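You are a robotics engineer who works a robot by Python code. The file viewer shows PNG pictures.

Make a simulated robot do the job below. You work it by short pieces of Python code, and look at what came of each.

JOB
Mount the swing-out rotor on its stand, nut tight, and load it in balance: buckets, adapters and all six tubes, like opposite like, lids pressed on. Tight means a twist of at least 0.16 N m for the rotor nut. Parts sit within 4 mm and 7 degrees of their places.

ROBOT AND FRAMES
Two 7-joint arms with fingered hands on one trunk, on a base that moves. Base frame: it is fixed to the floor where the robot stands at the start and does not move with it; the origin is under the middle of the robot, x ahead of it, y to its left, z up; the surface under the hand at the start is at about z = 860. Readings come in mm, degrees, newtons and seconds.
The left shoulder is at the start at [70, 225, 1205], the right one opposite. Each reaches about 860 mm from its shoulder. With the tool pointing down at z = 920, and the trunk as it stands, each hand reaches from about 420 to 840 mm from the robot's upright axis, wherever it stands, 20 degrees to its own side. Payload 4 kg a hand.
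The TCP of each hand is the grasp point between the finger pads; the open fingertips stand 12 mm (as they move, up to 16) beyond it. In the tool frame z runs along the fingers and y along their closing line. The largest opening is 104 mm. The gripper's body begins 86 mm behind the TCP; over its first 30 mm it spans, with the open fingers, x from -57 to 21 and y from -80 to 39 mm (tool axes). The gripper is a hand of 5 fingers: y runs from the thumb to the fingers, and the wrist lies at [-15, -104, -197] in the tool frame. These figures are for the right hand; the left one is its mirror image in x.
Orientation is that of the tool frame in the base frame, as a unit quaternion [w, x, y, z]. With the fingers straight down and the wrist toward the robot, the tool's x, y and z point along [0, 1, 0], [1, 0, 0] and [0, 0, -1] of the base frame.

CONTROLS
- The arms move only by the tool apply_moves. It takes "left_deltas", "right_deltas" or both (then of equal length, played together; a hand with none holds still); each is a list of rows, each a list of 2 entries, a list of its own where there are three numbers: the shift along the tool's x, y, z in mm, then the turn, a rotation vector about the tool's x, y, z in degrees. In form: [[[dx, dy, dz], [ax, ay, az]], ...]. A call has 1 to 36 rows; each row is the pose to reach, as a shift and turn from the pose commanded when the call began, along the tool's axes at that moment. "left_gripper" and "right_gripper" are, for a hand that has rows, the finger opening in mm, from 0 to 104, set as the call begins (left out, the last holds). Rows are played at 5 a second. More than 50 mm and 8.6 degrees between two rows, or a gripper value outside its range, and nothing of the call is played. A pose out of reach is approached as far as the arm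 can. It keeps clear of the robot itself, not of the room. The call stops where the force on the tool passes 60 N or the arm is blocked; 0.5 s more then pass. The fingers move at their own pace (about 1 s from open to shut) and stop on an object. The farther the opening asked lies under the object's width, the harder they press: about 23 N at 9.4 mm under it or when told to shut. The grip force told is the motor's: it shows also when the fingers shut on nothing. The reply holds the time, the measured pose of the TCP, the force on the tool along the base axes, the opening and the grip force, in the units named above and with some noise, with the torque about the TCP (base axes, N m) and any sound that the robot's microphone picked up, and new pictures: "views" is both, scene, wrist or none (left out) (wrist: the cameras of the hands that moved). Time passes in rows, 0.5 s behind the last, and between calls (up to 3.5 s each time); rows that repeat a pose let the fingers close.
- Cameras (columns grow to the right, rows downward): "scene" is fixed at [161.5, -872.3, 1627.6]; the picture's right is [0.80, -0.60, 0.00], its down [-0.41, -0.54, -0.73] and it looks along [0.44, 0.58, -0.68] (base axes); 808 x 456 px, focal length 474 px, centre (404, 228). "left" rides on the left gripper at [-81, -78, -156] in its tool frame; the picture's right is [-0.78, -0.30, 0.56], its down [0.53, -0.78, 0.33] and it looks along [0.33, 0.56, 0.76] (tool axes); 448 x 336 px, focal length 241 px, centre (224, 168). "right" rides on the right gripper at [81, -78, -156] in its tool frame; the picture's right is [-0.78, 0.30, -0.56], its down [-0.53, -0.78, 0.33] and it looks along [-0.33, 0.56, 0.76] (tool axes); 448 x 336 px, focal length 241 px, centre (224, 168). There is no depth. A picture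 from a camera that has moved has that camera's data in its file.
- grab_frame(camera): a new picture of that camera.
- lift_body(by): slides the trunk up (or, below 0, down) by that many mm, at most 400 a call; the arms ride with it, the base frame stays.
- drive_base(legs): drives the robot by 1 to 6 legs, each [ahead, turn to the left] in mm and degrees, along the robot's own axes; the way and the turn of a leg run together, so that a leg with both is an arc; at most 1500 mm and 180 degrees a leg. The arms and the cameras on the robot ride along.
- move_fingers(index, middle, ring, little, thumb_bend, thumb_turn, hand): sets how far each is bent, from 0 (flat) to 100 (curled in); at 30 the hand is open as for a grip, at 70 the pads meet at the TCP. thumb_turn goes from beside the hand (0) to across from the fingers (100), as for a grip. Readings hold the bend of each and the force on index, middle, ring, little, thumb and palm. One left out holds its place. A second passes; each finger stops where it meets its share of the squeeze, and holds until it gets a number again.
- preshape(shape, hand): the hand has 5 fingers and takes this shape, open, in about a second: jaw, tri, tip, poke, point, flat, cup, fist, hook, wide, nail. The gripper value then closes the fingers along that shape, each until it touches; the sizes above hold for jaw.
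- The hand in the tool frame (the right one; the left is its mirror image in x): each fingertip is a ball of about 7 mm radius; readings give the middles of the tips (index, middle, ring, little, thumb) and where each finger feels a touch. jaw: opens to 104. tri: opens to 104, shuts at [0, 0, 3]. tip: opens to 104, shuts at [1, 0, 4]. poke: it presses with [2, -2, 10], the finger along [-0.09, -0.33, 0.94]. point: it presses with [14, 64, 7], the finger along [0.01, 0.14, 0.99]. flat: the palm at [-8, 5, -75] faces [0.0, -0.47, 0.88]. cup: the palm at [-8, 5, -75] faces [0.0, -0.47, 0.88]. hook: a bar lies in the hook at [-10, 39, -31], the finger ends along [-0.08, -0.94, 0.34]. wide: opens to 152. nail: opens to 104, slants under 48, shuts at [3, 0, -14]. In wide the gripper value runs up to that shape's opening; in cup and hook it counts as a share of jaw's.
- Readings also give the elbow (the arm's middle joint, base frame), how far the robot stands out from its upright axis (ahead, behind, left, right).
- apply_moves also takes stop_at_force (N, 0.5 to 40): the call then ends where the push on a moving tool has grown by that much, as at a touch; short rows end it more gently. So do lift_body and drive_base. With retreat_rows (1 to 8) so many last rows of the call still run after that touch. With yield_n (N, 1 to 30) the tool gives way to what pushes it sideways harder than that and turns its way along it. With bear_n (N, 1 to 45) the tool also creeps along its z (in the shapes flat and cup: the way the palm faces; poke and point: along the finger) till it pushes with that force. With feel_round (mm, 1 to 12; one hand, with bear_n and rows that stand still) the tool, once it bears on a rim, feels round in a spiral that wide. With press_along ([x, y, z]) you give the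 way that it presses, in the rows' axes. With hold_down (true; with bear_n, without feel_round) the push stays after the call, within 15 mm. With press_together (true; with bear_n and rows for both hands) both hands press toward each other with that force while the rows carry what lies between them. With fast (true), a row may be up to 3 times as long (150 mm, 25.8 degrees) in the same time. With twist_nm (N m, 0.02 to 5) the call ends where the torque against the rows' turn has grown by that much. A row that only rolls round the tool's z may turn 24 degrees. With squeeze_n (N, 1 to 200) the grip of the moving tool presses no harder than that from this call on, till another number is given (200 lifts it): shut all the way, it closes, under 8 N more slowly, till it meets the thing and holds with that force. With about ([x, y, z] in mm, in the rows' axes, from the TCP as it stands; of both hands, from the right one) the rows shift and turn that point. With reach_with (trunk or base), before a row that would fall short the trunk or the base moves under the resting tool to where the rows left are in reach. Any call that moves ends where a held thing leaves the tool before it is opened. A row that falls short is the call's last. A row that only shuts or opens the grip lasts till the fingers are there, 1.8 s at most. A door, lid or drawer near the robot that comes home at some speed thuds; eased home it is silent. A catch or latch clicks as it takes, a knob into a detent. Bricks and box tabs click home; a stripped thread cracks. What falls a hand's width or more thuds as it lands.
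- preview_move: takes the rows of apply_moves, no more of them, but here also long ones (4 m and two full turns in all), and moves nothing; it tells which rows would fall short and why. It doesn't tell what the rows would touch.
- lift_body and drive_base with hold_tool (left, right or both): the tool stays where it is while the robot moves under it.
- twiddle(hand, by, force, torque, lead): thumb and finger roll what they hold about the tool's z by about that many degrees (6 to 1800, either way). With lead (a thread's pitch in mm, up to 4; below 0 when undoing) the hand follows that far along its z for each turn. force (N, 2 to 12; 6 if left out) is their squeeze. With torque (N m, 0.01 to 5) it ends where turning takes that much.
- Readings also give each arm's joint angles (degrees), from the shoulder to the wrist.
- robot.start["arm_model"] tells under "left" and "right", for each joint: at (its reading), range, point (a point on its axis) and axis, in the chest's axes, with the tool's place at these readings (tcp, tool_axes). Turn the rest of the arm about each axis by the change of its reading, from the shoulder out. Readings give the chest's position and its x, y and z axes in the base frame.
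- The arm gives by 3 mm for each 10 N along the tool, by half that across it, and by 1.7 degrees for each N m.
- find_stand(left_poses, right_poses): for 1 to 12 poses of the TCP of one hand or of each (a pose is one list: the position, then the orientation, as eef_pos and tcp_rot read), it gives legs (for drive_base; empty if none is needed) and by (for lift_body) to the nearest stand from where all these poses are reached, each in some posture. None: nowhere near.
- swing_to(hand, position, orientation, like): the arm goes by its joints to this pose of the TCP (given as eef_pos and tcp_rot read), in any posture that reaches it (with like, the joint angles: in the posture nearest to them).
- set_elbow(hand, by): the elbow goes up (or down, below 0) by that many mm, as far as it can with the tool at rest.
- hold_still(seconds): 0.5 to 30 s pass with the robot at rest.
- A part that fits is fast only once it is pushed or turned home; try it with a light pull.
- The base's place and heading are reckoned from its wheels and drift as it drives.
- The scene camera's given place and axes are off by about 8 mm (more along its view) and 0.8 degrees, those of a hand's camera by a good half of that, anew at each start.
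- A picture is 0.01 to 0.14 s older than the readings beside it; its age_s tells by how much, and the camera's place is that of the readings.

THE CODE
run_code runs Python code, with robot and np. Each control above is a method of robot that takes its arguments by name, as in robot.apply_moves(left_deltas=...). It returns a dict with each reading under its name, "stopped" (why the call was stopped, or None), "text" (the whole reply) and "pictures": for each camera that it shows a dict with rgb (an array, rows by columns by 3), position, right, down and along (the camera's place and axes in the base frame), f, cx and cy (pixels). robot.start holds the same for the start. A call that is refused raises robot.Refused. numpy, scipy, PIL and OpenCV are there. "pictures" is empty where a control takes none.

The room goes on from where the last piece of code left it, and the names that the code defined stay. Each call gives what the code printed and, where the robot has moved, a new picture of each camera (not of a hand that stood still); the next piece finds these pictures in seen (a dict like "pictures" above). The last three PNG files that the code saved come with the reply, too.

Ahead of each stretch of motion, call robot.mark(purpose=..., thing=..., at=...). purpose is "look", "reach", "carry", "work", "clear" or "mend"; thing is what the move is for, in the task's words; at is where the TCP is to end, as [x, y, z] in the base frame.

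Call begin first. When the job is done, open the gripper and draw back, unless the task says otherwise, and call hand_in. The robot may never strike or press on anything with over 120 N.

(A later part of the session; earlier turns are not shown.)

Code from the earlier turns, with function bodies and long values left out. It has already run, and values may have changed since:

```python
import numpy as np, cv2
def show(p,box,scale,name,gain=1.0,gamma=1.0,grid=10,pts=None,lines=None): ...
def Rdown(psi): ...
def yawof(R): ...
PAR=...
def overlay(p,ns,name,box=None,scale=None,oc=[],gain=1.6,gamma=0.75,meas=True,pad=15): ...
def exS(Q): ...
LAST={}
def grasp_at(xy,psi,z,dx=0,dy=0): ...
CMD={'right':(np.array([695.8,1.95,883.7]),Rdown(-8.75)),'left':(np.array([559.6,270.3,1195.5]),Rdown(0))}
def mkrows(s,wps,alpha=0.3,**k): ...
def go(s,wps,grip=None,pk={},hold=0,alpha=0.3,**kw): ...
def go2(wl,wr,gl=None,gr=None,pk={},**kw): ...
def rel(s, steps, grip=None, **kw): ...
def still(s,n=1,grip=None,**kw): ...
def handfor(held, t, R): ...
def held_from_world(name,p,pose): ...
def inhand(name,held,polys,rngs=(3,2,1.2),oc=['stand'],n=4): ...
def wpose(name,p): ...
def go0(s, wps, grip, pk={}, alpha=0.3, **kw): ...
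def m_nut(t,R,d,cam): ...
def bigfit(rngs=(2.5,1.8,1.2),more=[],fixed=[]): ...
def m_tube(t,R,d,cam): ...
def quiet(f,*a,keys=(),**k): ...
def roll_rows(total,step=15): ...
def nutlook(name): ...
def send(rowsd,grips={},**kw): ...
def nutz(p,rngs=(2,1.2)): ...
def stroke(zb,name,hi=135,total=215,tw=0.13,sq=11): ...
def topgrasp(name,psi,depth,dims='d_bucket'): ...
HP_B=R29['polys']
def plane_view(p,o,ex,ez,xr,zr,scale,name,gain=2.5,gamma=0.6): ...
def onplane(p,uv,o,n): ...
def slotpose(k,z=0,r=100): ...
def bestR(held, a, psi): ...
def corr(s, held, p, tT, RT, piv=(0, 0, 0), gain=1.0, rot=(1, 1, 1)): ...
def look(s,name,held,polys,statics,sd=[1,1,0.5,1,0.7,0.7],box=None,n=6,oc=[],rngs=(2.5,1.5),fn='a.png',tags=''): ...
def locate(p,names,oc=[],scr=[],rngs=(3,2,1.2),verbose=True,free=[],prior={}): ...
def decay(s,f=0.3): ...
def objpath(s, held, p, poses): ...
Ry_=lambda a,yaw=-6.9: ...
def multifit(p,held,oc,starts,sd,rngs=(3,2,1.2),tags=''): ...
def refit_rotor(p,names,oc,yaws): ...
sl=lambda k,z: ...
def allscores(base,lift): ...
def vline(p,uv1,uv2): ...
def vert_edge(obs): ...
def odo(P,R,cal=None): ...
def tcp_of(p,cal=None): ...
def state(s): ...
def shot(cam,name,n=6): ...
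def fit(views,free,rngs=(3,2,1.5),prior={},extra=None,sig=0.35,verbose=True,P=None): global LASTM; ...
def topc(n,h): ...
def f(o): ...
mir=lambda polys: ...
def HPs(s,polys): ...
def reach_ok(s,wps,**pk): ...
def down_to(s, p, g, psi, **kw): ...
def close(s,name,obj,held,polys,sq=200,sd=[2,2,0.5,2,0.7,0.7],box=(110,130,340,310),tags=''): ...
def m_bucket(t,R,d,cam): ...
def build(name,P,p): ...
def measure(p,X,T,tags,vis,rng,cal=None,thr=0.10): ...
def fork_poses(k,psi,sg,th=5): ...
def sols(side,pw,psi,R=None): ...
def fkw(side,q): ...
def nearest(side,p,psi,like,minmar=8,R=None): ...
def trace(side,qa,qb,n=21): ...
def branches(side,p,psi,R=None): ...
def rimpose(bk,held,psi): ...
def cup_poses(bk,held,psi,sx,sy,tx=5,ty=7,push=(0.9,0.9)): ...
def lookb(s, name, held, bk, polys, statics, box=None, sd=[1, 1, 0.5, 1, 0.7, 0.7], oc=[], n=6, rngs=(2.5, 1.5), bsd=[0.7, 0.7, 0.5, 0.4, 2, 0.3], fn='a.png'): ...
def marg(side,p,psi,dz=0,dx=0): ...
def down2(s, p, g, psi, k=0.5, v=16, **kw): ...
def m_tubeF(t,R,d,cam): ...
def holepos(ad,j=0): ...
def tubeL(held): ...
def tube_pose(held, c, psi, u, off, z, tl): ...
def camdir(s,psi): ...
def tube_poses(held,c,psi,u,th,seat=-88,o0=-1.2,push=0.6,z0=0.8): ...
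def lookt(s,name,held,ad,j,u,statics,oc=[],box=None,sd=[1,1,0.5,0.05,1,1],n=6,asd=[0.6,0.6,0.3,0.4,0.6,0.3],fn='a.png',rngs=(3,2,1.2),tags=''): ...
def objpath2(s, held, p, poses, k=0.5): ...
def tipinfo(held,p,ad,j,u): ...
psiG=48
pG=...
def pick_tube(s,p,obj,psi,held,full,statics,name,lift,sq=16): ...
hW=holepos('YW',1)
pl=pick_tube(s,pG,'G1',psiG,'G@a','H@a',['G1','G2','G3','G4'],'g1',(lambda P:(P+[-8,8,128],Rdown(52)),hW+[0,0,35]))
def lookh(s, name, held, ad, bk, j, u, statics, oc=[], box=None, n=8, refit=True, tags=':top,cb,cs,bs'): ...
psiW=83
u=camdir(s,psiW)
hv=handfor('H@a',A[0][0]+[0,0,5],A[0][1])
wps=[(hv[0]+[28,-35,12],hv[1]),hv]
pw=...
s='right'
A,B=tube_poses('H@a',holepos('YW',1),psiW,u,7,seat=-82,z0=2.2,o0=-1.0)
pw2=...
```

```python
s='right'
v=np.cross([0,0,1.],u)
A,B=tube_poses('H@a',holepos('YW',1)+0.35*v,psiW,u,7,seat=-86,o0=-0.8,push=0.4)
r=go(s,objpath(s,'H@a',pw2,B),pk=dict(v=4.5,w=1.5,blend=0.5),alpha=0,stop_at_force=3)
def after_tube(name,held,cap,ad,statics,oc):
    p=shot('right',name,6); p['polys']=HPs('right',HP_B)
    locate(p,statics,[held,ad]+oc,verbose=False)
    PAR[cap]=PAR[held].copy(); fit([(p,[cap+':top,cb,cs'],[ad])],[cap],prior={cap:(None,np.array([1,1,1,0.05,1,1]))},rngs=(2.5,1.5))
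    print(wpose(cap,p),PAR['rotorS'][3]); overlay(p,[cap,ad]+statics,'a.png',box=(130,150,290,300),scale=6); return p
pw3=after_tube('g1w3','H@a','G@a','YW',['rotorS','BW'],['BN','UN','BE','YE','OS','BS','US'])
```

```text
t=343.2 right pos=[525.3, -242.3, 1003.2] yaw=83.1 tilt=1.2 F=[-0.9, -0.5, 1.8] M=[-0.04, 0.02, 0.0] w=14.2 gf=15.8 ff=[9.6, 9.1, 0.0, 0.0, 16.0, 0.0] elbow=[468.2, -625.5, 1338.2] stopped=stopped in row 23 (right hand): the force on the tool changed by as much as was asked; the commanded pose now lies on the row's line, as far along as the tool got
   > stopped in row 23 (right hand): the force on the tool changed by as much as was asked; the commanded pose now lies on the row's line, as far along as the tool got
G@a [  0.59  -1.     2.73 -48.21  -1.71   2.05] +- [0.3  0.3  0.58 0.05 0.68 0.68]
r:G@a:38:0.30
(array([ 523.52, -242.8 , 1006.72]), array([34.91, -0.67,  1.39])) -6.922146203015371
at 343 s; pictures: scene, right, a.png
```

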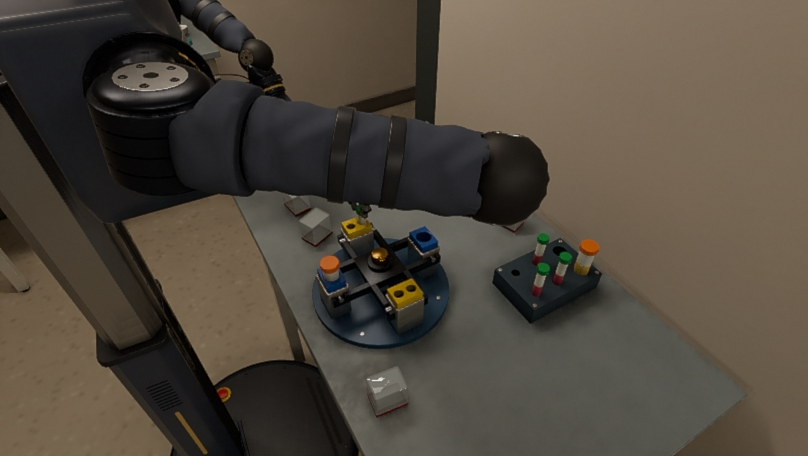

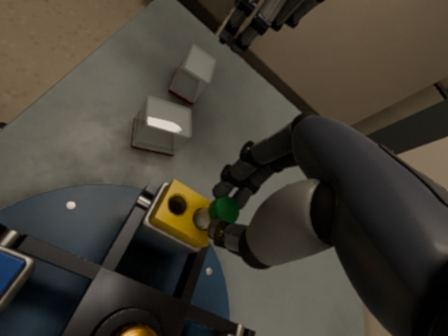

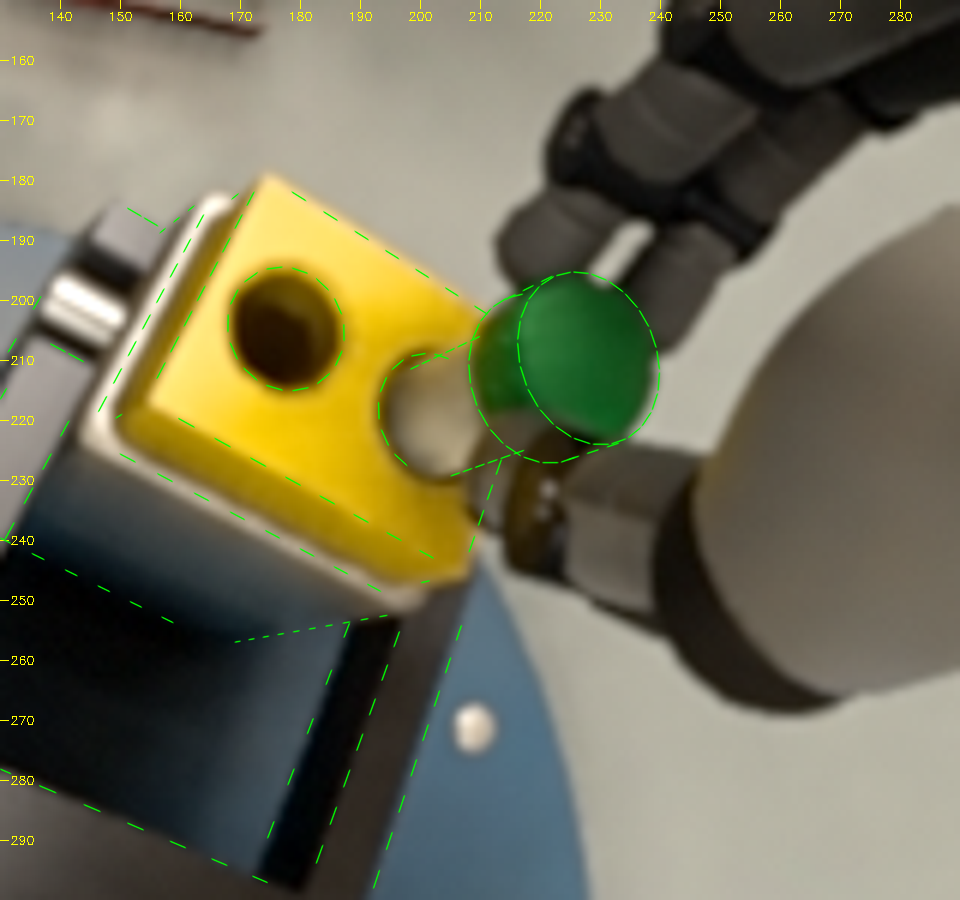

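```python
s='right'
def to_next_tube(prev,prevpos,psi0,nxt,psi,statics,oc,name,rackstat,openw=36,nextw=40,via=None):
    s='right'; P,Rc=CMD[s]
    g=grasp_at(PAR[nxt],psi,PAR[nxt][2]-1.8,dy=1.2)
    wps=([(np.array(via[0],float),Rdown(via[1]))] if via else [])+[(g+[0,0,50],Rdown(psi))]
    if not reach_ok(s,[(P+[0,0,42],Rdown(psi0))]+wps+[(g,Rdown(psi))],w=8.4): return None
    robot.mark(purpose='clear',thing='tube',at=[float(x) for x in P+[0,0,42]])
    go0(s,[(P+[0,0,42],Rdown(psi0))],openw,alpha=0)
    PAR[prev]=np.array([*prevpos,0,0,0])
    p=shot(s,'after'+prev,6); p['polys']=HPs(s,HP_B)
    locate(p,statics,oc=oc+[prev],verbose=False)
    fit([(p,[prev],[x for x in statics+oc if x[0] in 'YUGO'])],[prev],prior={prev:(None,np.array([1,1,2,0.1,1,1]))},rngs=(2.5,1.5)); print(PAR['rotorS'])
    overlay(p,[prev]+statics,'a.png',box=(110,150,280,300),scale=5,oc=oc)
    robot.mark(purpose='reach',thing='tube',at=[float(x) for x in g])
    go(s,wps,grip=nextw,pk=dict(blend=60))
    p=shot(s,name,6); p['polys']=HPs(s,HP_B)
    locate(p,rackstat); overlay(p,rackstat,'b.png',box=(120,150,300,336),scale=4.5); print(LAST['r']['right_joint angles'],LAST['r']['chest position'])
    return p
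psiG=45
pG=to_next_tube('GW1',(523,-243,1006.5),83,'G2',psiG,['rotorS','BW','YW'],['BN','UN','BE','YE','OS','BS','US'],'g2a',['G2','G3','G4','O2'],via=((640,-360,1048),66))
```

```text
t=345.2 right pos=[523.4, -244.0, 1045.4] yaw=83.2 tilt=0.3 F=[-0.5, -0.7, -0.4] M=[0.03, 0.02, -0.04] w=35.6 gf=0.1 ff=[0.0, 0.1, 0.0, 0.1, 0.1, 0.0] elbow=[468.3, -628.3, 1367.0] stopped=None
   measured-commanded [-1.39 -1.57  1.46] [ 0.01 -0.29  0.2 ]
GW1 [ 523.1  -242.53 1006.94    0.     -0.21    1.33] +- [0.35 0.28 0.76 0.1  0.47 0.6 ]
r:GW1:52:0.23
[ 498.8  -341.3   922.9    -6.88    0.      0.  ]
t=347.8 right pos=[782.8, -499.0, 1030.4] yaw=45.3 tilt=0.3 F=[-0.1, 0.1, -0.1] M=[0.03, 0.01, -0.01] w=39.3 gf=0.0 ff=[0.0, 0.0, 0.0, 0.0, 0.0, 0.0] elbow=[439.4, -657.1, 1339.7] stopped=None
   measured-commanded [1.7  1.64 2.52] [ 0.18 -0.36  0.32]
e_g2a [-0.62 -0.02 -0.46  0.04  0.06 -0.01] +- [0.16 0.12 0.27 0.08 0.09 0.06]
r:G2:61:0.20 r:G3:40:0.21 r:G4:62:0.16 r:O2:22:0.28
[79.7, 40.4, -102.7, 67.5, 116.7, -38.1, -43.8] [186.4, -181.4, 1389.6]
at 348 s; pictures: scene, right, a.png, b.png
```

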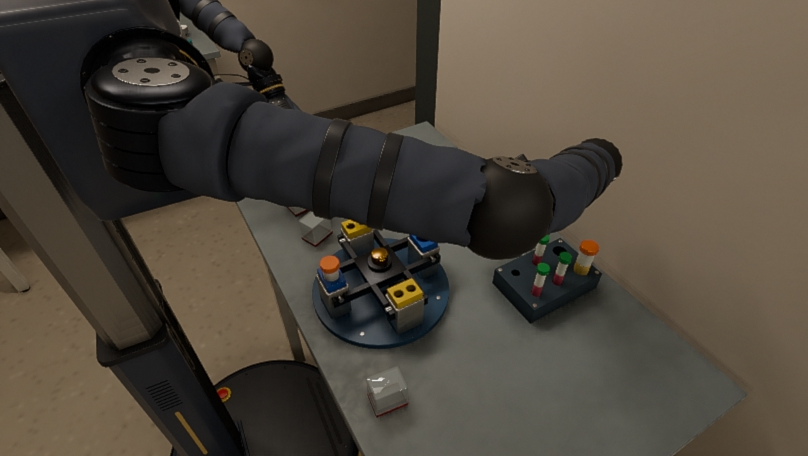

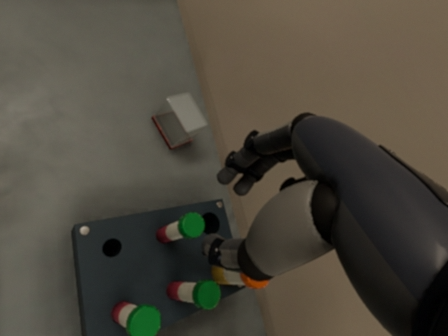

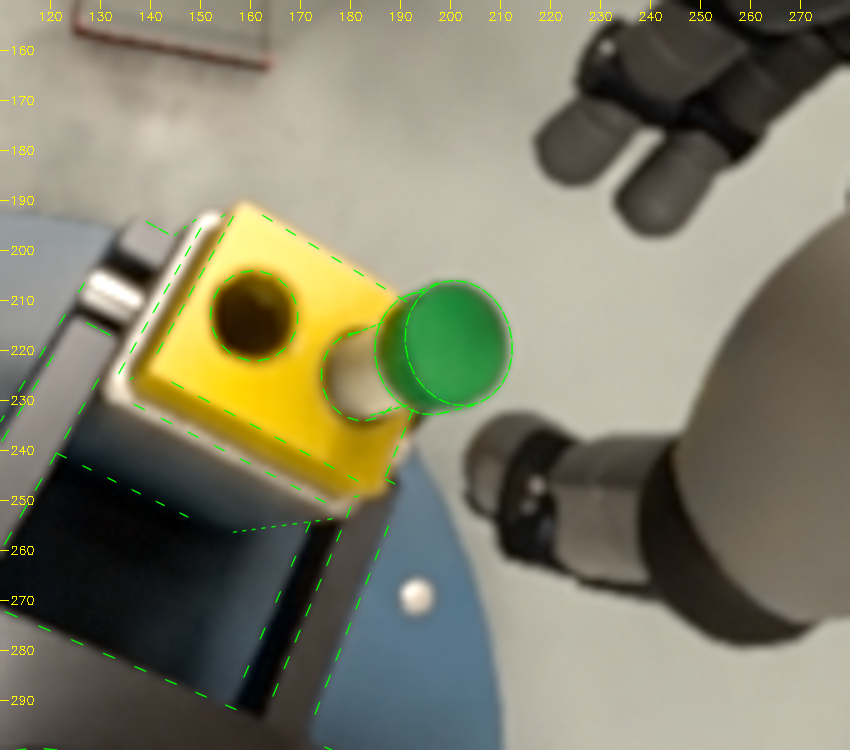

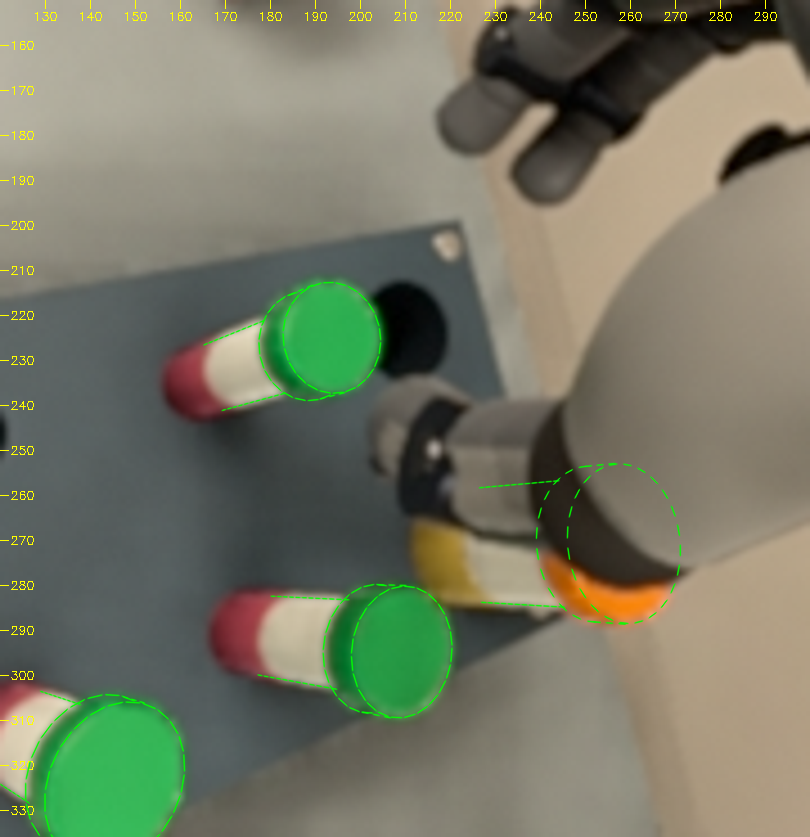

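```python
s='right'
hW=holepos('YW',-1)
pl=pick_tube(s,pG,'G2',psiG,'G@a','H@a',['G2','G3','G4','O2'],'g2',(lambda P:(P+[-12,10,132],Rdown(50)),hW+[0,0,35]))
def fit_held(pl,held):
    fit([(pl,[held])],[held],prior={held:(None,np.array([2,2,0.7,0.05,2,2]))},rngs=(5,4,3,2,1.2))
    overlay(pl,[held],'a.png',box=(130,160,260,270),scale=8)
if pl is not None: fit_held(pl,'H@a')
```

```text
t=350.3 right pos=[780.2, -501.9, 981.0] yaw=45.2 tilt=0.3 F=[-0.3, 0.0, -0.1] M=[-0.01, 0.0, 0.01] w=39.3 gf=0.1 ff=[0.0, 0.0, 0.0, 0.0, 0.1, 0.0] elbow=[441.1, -643.2, 1303.4] stopped=None
   measured-commanded [0.23 0.66 1.19] [ 0.23 -0.28  0.23]
   off before closing [ 0.48  0.41 -1.54]
t=351.7 right pos=[780.5, -501.8, 980.9] yaw=45.3 tilt=0.3 F=[-0.3, -0.6, 0.6] M=[0.03, 0.0, 0.04] w=17.4 gf=9.6 ff=[0.0, 1.0, 0.0, 0.0, 1.1, 0.0] elbow=[441.1, -643.2, 1303.4] stopped=None
   measured-commanded [0.13 0.44 2.45] [ 0.21 -0.33  0.31]
[None, [-6.0, 7.8, 4.5], None, None, [-1.4, -12.7, 2.9]]
[ -1.9    0.24   1.04 -45.31  -0.01   0.44]
not all three tips bear
at 352 s; pictures: scene, right, a.png
```

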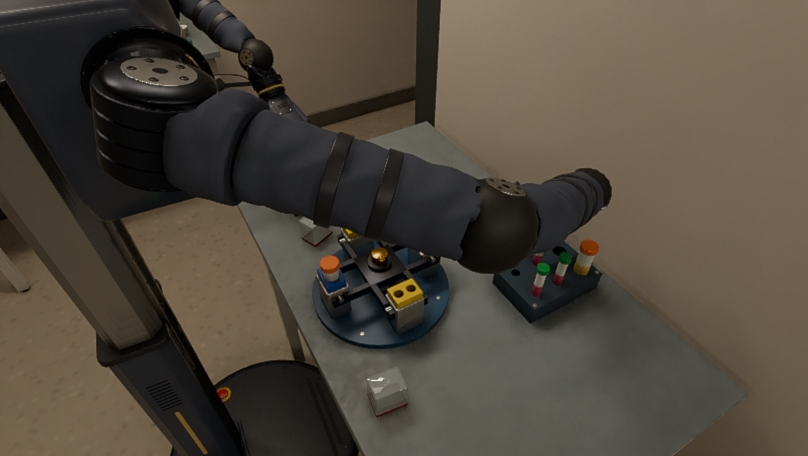

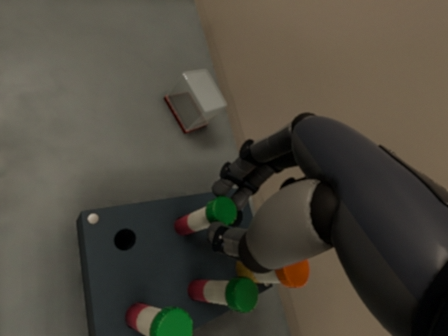

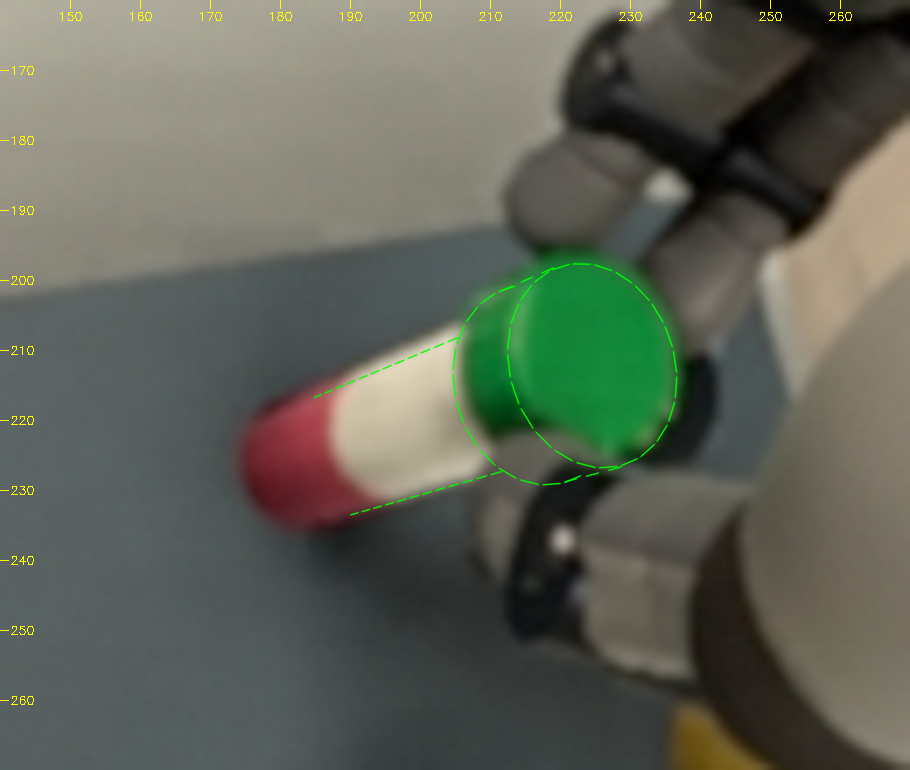

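```python
s='right'
r=still(s,2,grip=0,squeeze_n=16); print(r.get(s+'_touch'))
if min(r[s+'_finger forces'][:2])>3:
    q=shot(s,'g2c2',4); q['polys']=HPs(s,HP_B); print(held_from_world('G@a',q,PAR['G2']))
    P,Rc=CMD[s]
    robot.mark(purpose='carry',thing='tube',at=[float(x) for x in hW+[0,0,35]])
    r=go(s,[(P+[0,0,50],Rc),(P+[-12,10,132],Rdown(50))],pk=dict(v=26,blend=20),alpha=0)
    pl=shot(s,'g2l',6); pl['polys']=HPs(s,HP_B); PAR['H@a']=PAR['G@a'].copy(); PAR['H@a'][:2]=[0,0]; print(r.get(s+'_touch'))
    fit_held(pl,'H@a')
def pick_tube(s,p,obj,psi,held,full,statics,name,lift,sq=16):
    g=grasp_at(PAR[obj],psi,PAR[obj][2]-2.2,dy=0.5)
    r=down2(s,p,g,psi,k=0.5,stop_at_force=4)
    if r['stopped']: return None
    q=shot(s,name+'d',4); q['polys']=HPs(s,HP_B); locate(q,statics,verbose=False)
    d=g-tcp_of(q)[0]; print('   off before closing',d)
    if np.abs(d).max()>2.2: r=rel(s,[tuple(d*0.9)]*8,grip=0,squeeze_n=sq)
    else: r=still(s,3,grip=0,squeeze_n=sq)
    print(r.get(s+'_touch'))
    q=shot(s,name+'c',4); q['polys']=HPs(s,HP_B); h=held_from_world(held,q,PAR[obj]); print(h)
    if min(r[s+'_finger forces'][0],r[s+'_finger forces'][1])<2:
        print('not all three tips bear'); overlay(q,[held],'a.png',box=(140,160,270,270),scale=7); return None
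    P,Rc=CMD[s]
    robot.mark(purpose='carry',thing='tube',at=[float(x) for x in lift[1]])
    r=go(s,[(P+[0,0,50],Rc),lift[0](P)],pk=dict(v=26,blend=20),alpha=0)
    q=shot(s,name+'l',6); q['polys']=HPs(s,HP_B); PAR[full]=PAR[held].copy(); PAR[full][:2]*=0.4; print(r.get(s+'_touch'))
    return q
```

```text
t=352.6 right pos=[780.3, -501.9, 980.8] yaw=45.3 tilt=0.3 F=[0.3, -0.5, 0.3] M=[0.01, 0.01, -0.01] w=15.3 gf=11.7 ff=[5.5, 3.7, 0.1, 0.0, 9.6, 0.0] elbow=[441.1, -643.2, 1303.4] stopped=None
   measured-commanded [-0.09  0.31  2.39] [ 0.2  -0.32  0.3 ]
[[6.7, 10.3, 3.4], [-6.5, 9.8, 3.1], None, None, [0.2, -10.3, 2.6]]
[ -1.66   0.18   1.1  -45.3    0.     0.44]
t=354.7 right pos=[770.9, -492.1, 1111.3] yaw=50.1 tilt=0.2 F=[0.2, 0.6, 0.8] M=[0.03, 0.01, -0.02] w=15.5 gf=10.5 ff=[5.4, 4.3, 0.1, 0.1, 9.6, 0.0] elbow=[425.6, -671.3, 1375.1] stopped=None
   measured-commanded [1.9  0.61 1.42] [-0.03 -0.24  0.07]
[[7.0, 10.3, 4.0], [-6.1, 10.0, 3.1], None, None, [-0.1, -9.5, 2.7]]
H@a [  0.82   0.63   1.13 -45.3   -0.99   0.18] +- [0.25 0.24 0.47 0.05 0.07 0.12]
r:H@a:92:0.20
at 355 s; pictures: scene, right, a.png
```

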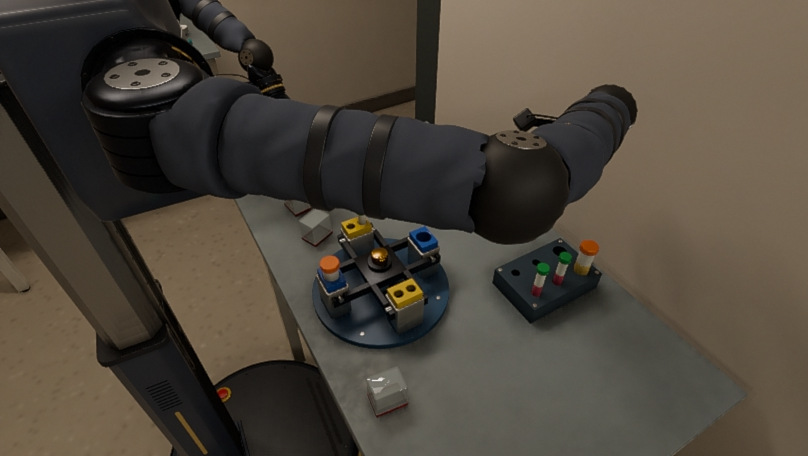

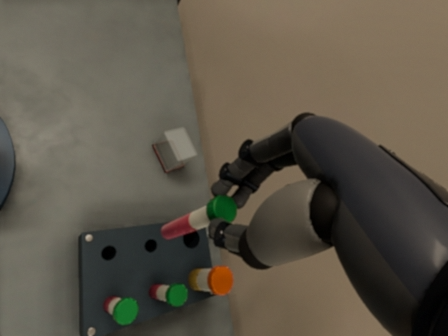

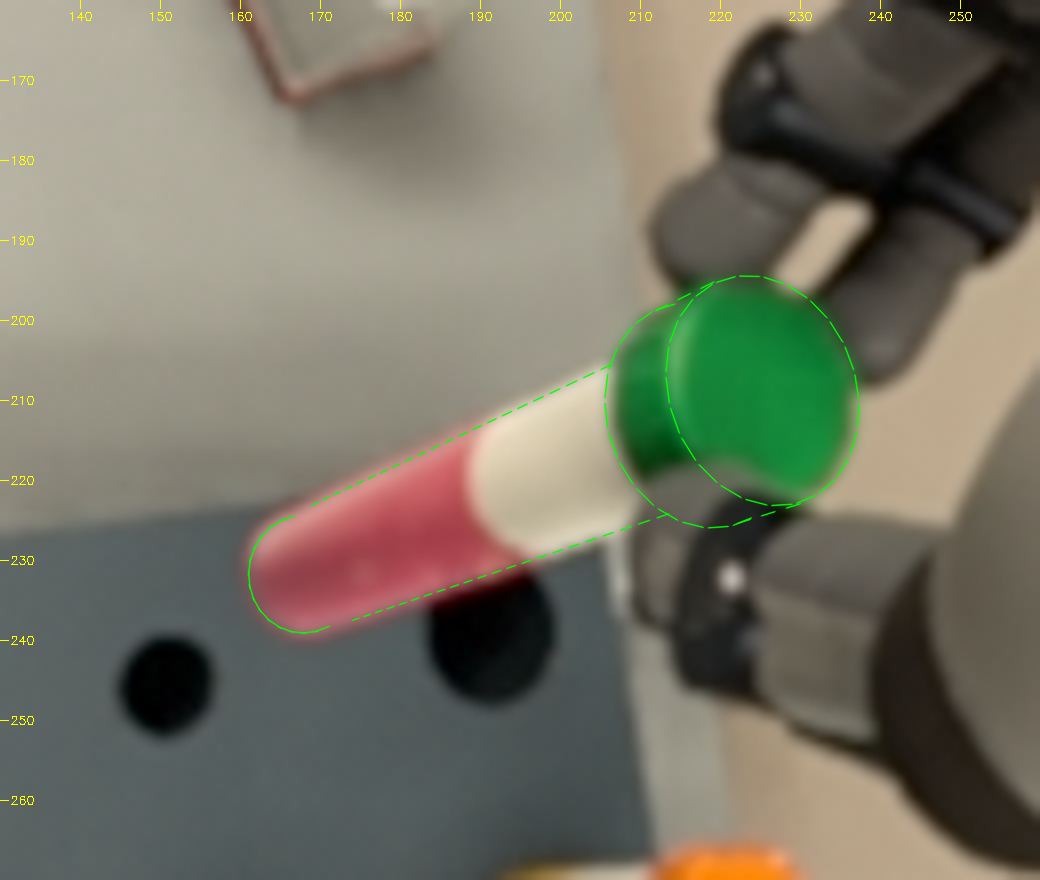

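```python
s='right'
psiW=83; u=camdir(s,psiW)
A,B=tube_poses('H@a',holepos('YW',-1),psiW,u,7,seat=-82)
hv=handfor('H@a',A[0][0]+[0,0,5],A[0][1]); print(hv[0],yawof(hv[1]))
wps=[(hv[0]+[2,-22,42],hv[1]),hv]
if reach_ok(s,wps+[handfor('H@a',*B[-1])],w=8.4,v=48):
    go(s,wps,pk=dict(blend=30))
    pw=lookh(s,'g2w','H@a','YW','BW',-1,u,['rotorS','BS','US'],oc=['BN','UN','BE','YE','OS','GW1'],box=(125,190,235,280),refit=False)
```

```text
[ 487.45 -248.25 1093.37] 83.28480436039355
t=357.5 right pos=[488.6, -247.8, 1093.2] yaw=83.5 tilt=7.4 F=[-0.2, -0.3, -0.3] M=[-0.01, 0.0, -0.03] w=16.2 gf=10.7 ff=[6.1, 4.0, 0.1, 0.1, 9.6, 0.0] elbow=[429.2, -666.9, 1361.2] stopped=None
   measured-commanded [-1.02  0.5   0.18] [ 0.23 -0.18  0.08]
YW [ 509.78 -241.66  880.7    -7.31    0.      0.01] +- [0.29 0.35 0.2  0.26 0.22 0.17]
BW [ 509.36 -241.48  876.79   -7.02    0.17    0.44] +- [0.2  0.3  0.29 0.25 0.25 0.14]
r:YW:38:0.29 r:BW:33:0.05
   held moved [0. 0. 0. 0. 0. 0.] e [-0.22  0.42  0.94  0.07 -0.03  0.09] rotor -6.8
   end from hole: along -1.07 across -2.43 up 12.16; lean along 7.3 across 0.2
at 357 s; pictures: scene, right, a.png
```

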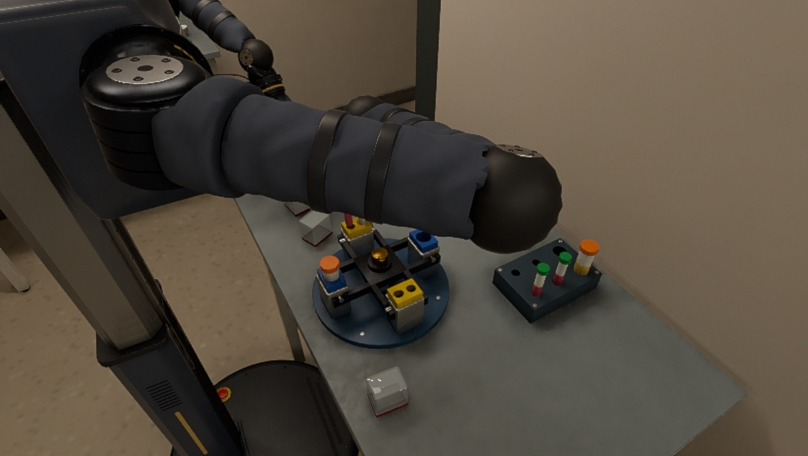

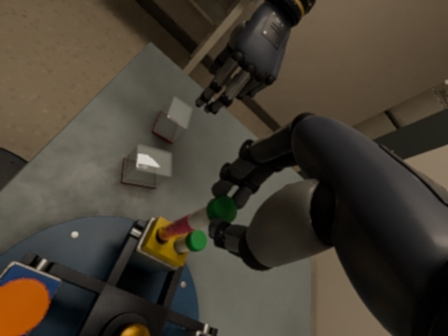

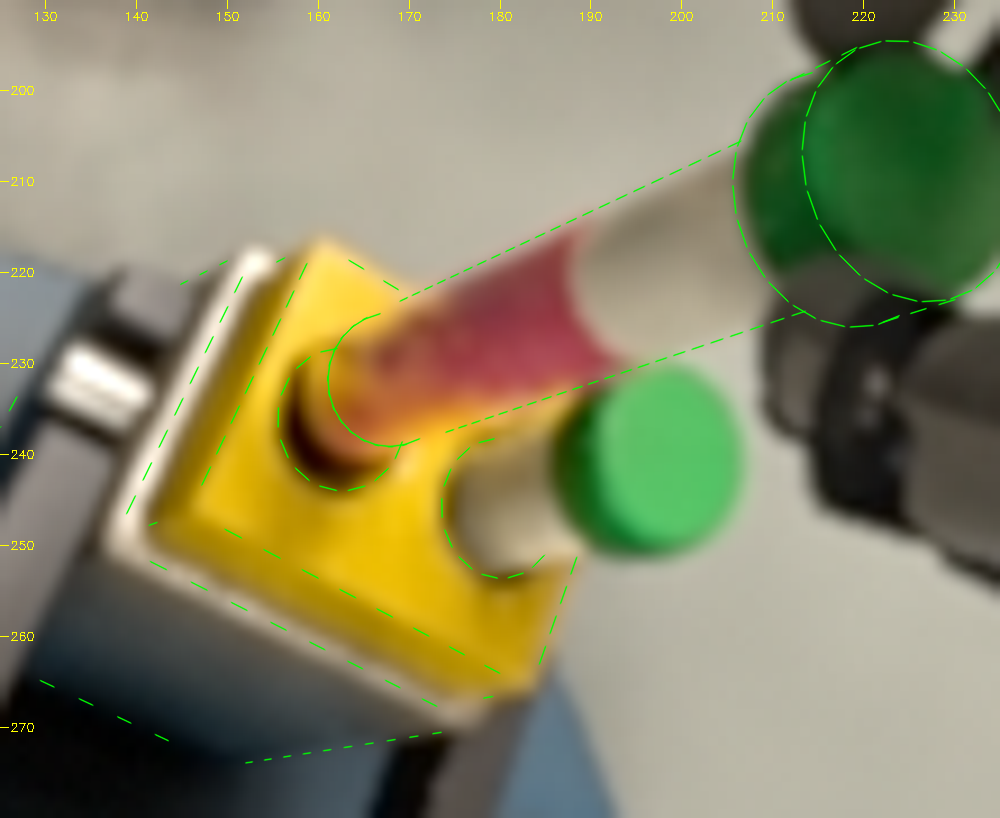

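```python
s='right'
h0=PAR['H@a'].copy()
starts=[h0+[0,0,0,0,a,b] for a in (-2,0,2) for b in (-2,0,2)]
multifit(pw,'H@a',['YW','GW1'],starts,[1,1,0.4,0.05,3,3],rngs=(2.5,2,1.2))
tipinfo('H@a',pw,'YW',-1,u)
overlay(pw,['H@a','YW'],'a.png',box=(140,190,240,260),scale=10,oc=['GW1'])
show(pw,(140,190,240,260),10,'b.png',gain=1.5,gamma=0.8)
```

```text
H@a (np.float64(52.6780962316491), array([  1.16,   0.22,   0.84, -45.3 ,  -1.66,   1.69]), 86)
   end from hole: along 1.40 across -0.98 up 11.60; lean along 5.8 across -0.5
at 357 s; pictures: a.png, b.png
```

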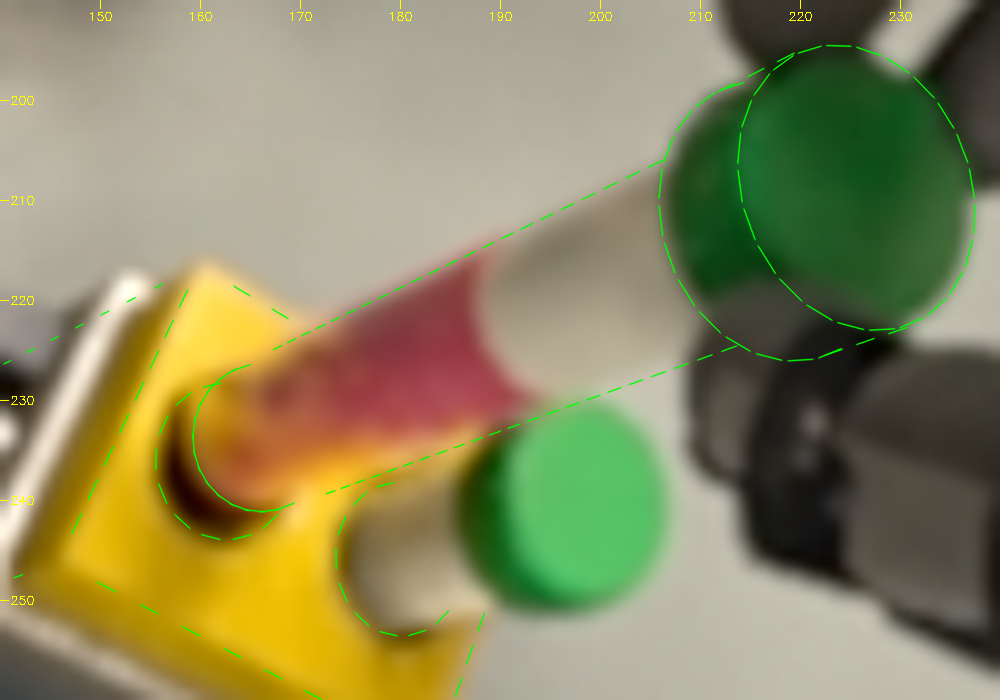

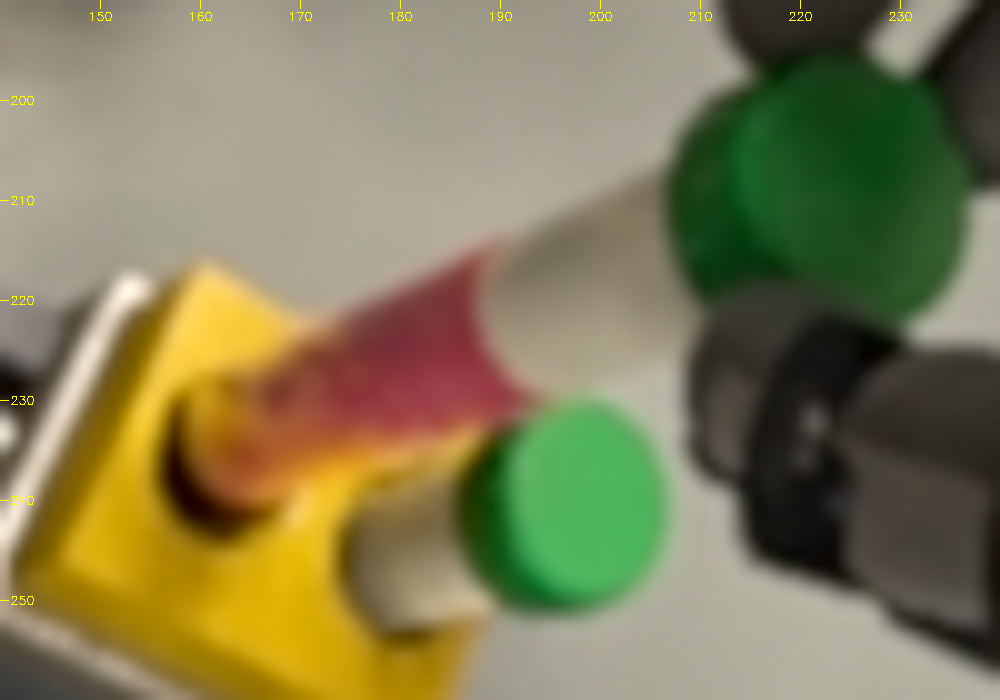

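```python
s='right'
PAR['H@a'][4:]+=[-0.1,0.25]
A,B=tube_poses('H@a',holepos('YW',-1),psiW,u,5.5,seat=-82,z0=2.6,o0=-1.0)
go(s,objpath2(s,'H@a',pw,A),pk=dict(v=5,w=2,blend=2),alpha=0,stop_at_force=2.5)
pw2=lookh(s,'g2w2','H@a','YW','BW',-1,u,['rotorS','BS','US'],oc=['BN','UN','BE','YE','OS','GW1'],box=(140,200,210,260),refit=False,n=10)
show(pw2,(140,200,210,260),14,'b.png',gain=1.3,gamma=0.85)
```

```text
t=358.6 right pos=[491.6, -246.9, 1087.1] yaw=83.5 tilt=7.5 F=[0.2, 0.3, 0.3] M=[0.01, -0.02, 0.03] w=16.2 gf=11.1 ff=[6.2, 4.1, 0.0, 0.1, 9.5, 0.1] elbow=[430.8, -667.5, 1355.2] stopped=None
   measured-commanded [-0.85  0.31  2.25] [ 0.07 -0.24  0.14]
YW [ 509.8  -241.62  880.68   -7.33    0.04    0.07] +- [0.29 0.35 0.2  0.26 0.22 0.17]
BW [ 509.56 -241.64  876.81   -7.08    0.04    0.41] +- [0.19 0.32 0.29 0.24 0.26 0.14]
r:YW:40:0.32 r:BW:33:0.06
   held moved [0. 0. 0. 0. 0. 0.] e [-0.4   0.2   0.29 -0.07  0.05 -0.06] rotor -6.93
   end from hole: along -0.04 across 0.20 up 4.07; lean along 5.3 across -0.2
at 359 s; pictures: scene, right, a.png, b.png
```

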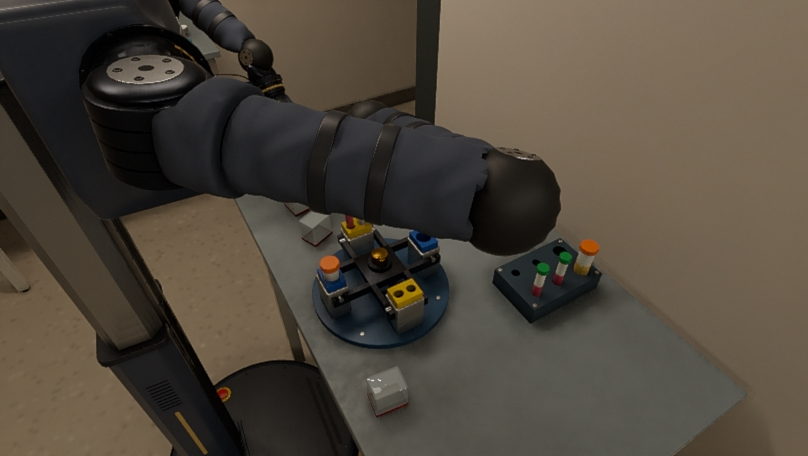

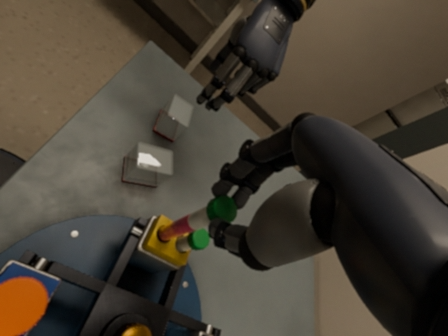

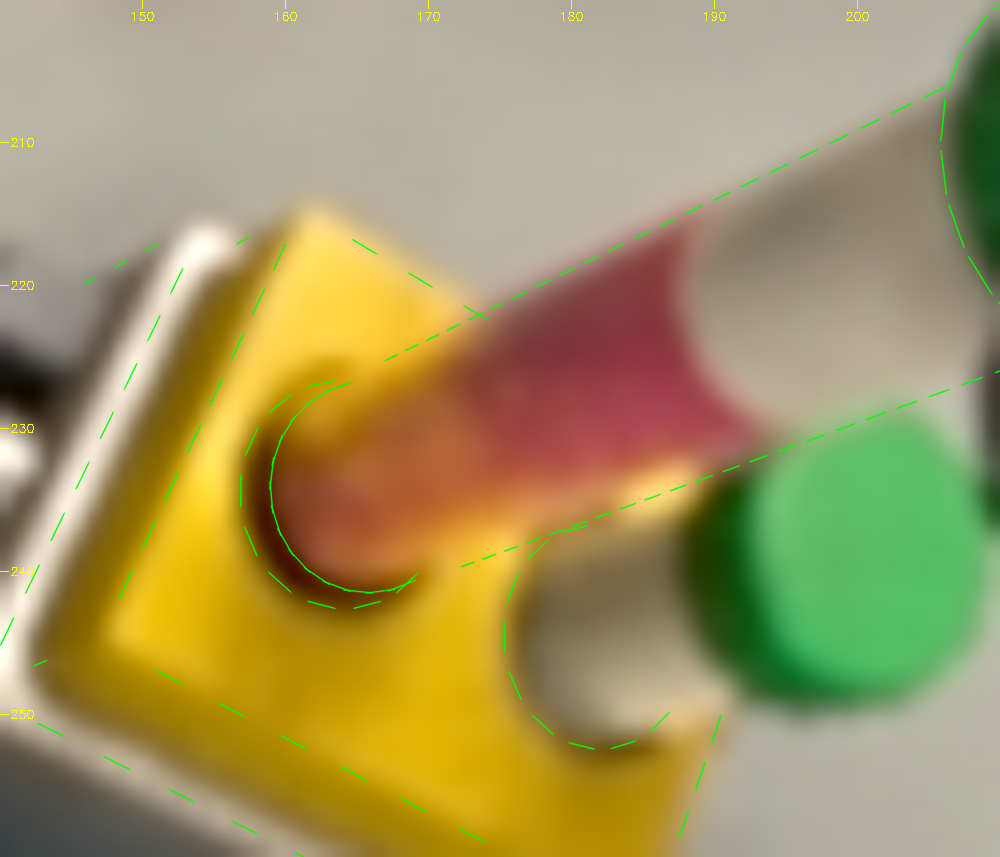

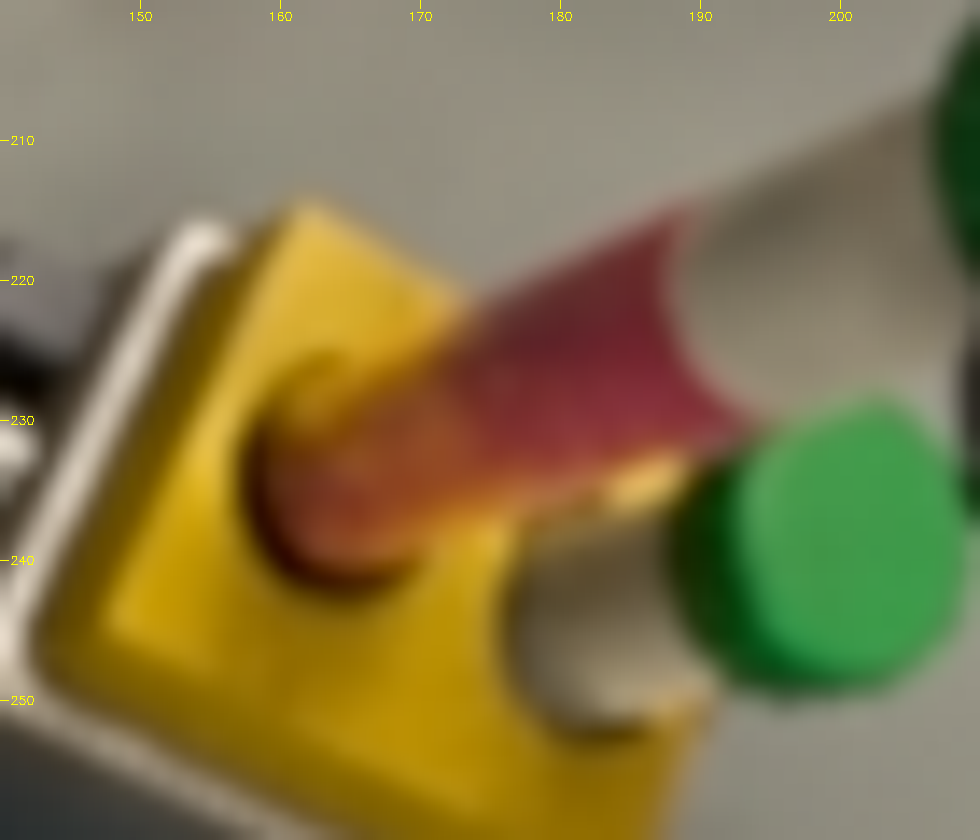

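```python
s='right'
A,B=tube_poses('H@a',holepos('YW',-1),psiW,u,5.5,seat=-82,o0=-0.6,push=0.4,z0=1.2)
r=go(s,objpath(s,'H@a',pw2,A[1:]+B),pk=dict(v=4.5,w=1.5,blend=0.5),alpha=0,stop_at_force=2.5)
pw3=after_tube('g2w3','H@a','G@a','YW',['rotorS','BW'],['BN','UN','BE','YE','OS','BS','US','GW1'])
```

```text
t=363.7 right pos=[500.6, -238.9, 1005.9] yaw=82.9 tilt=2.5 F=[0.7, 0.9, 0.7] M=[-0.03, 0.03, 0.01] w=15.4 gf=13.8 ff=[7.3, 5.5, 0.1, 0.0, 11.5, 0.0] elbow=[455.1, -635.9, 1319.8] stopped=stopped in row 23 (right hand): the force on the tool changed by as much as was asked; the commanded pose now lies on the row's line, as far along as the tool got
   > stopped in row 23 (right hand): the force on the tool changed by as much as was asked; the commanded pose now lies on the row's line, as far along as the tool got
G@a [  1.18  -0.06   0.53 -45.3   -2.05   2.83] +- [0.31 0.3  0.6  0.05 0.71 0.71]
r:G@a:36:0.26
(array([ 499.32, -239.57, 1006.06]), array([37.62, -0.31,  0.81])) -6.939986478912547
at 364 s; pictures: scene, right, a.png
```

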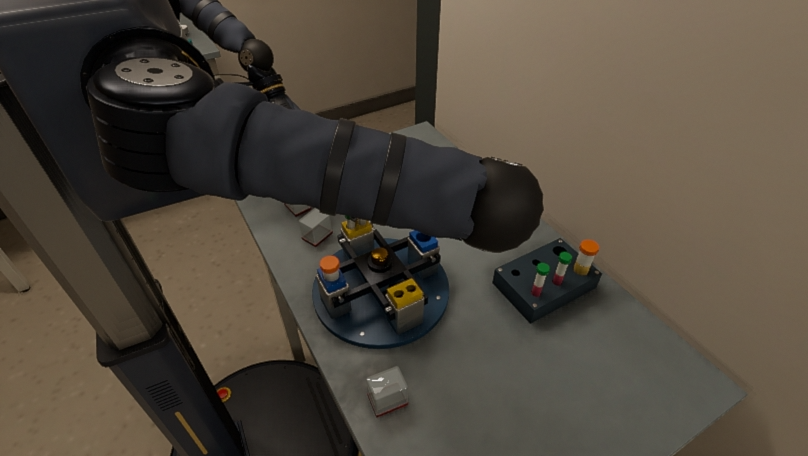

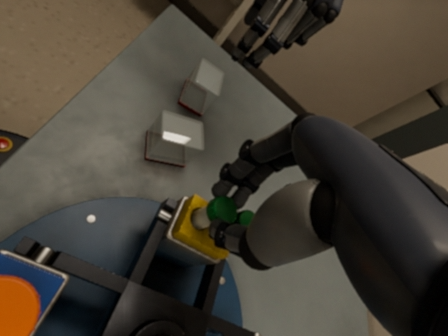

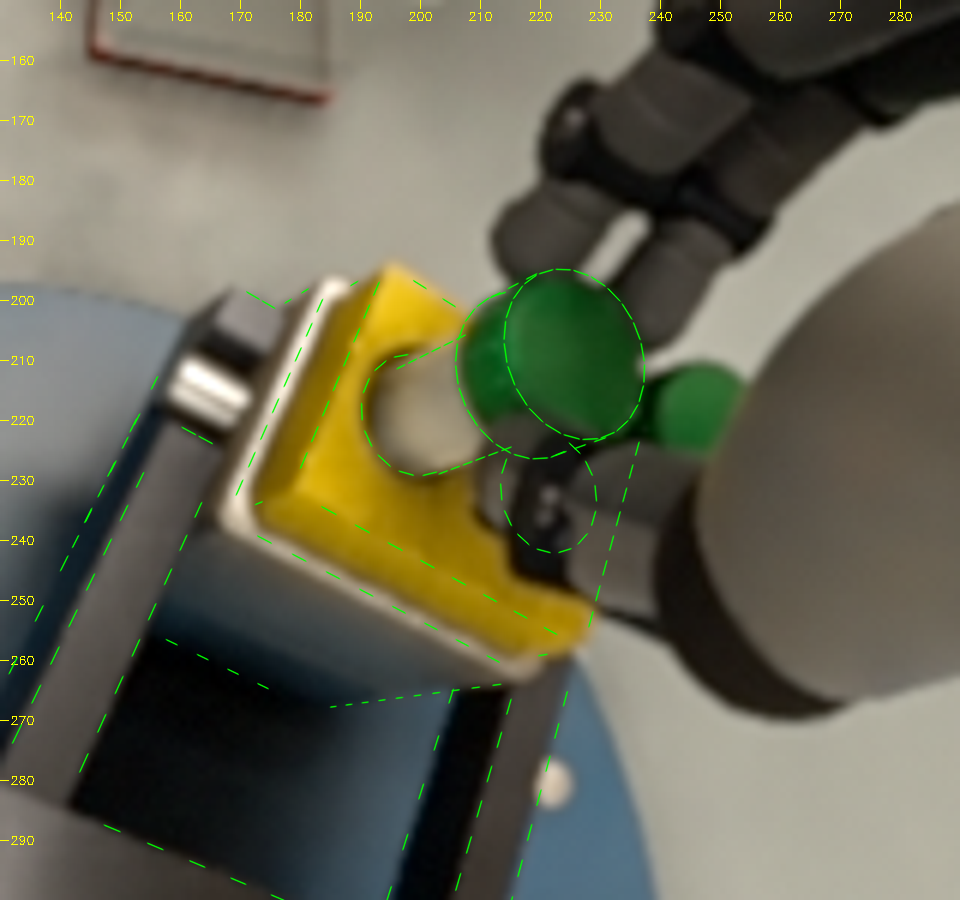

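```python
s='right'
psiG=45
pG=to_next_tube('GW2',(498,-240,1006.5),83,'G3',psiG,['rotorS','BW','YW','GW1'],['BN','UN','BE','YE','OS','BS','US'],'g3a',['G3','G4','O2'],via=((610,-390,1050),66))
```

```text
t=366.0 right pos=[501.5, -243.0, 1047.4] yaw=83.0 tilt=0.1 F=[-0.2, 0.7, -0.3] M=[-0.02, 0.01, -0.01] w=36.4 gf=0.0 ff=[0.1, 0.0, 0.0, 0.1, 0.0, 0.0] elbow=[457.0, -635.6, 1353.1] stopped=None
   measured-commanded [ 0.24 -3.15  1.24] [ 0.06  0.02 -0.02]
GW2 [ 497.5  -238.81 1006.47   -0.      0.02    1.13] +- [0.34 0.28 0.79 0.1  0.49 0.57]
r:GW2:52:0.27
[ 498.8  -341.3   922.9    -6.94    0.      0.  ]
t=368.9 right pos=[719.8, -555.9, 1027.6] yaw=45.2 tilt=0.2 F=[0.3, -0.1, 0.7] M=[-0.01, 0.02, 0.0] w=39.6 gf=0.1 ff=[0.0, 0.0, 0.1, 0.0, 0.0, 0.0] elbow=[376.8, -701.5, 1349.7] stopped=None
   measured-commanded [ 0.6  -0.41 -1.16] [ 0.22 -0.16  0.17]
e_g3a [-0.8  -0.73  0.68 -0.01 -0.01 -0.01] +- [0.32 0.13 0.52 0.09 0.1  0.07]
r:G3:63:0.19 r:G4:63:0.19 r:O2:7:0.06
[79.7, 53.7, -103.9, 78.9, 116.9, -37.0, -47.4] [186.6, -182.4, 1388.5]
at 369 s; pictures: scene, right, a.png, b.png
```

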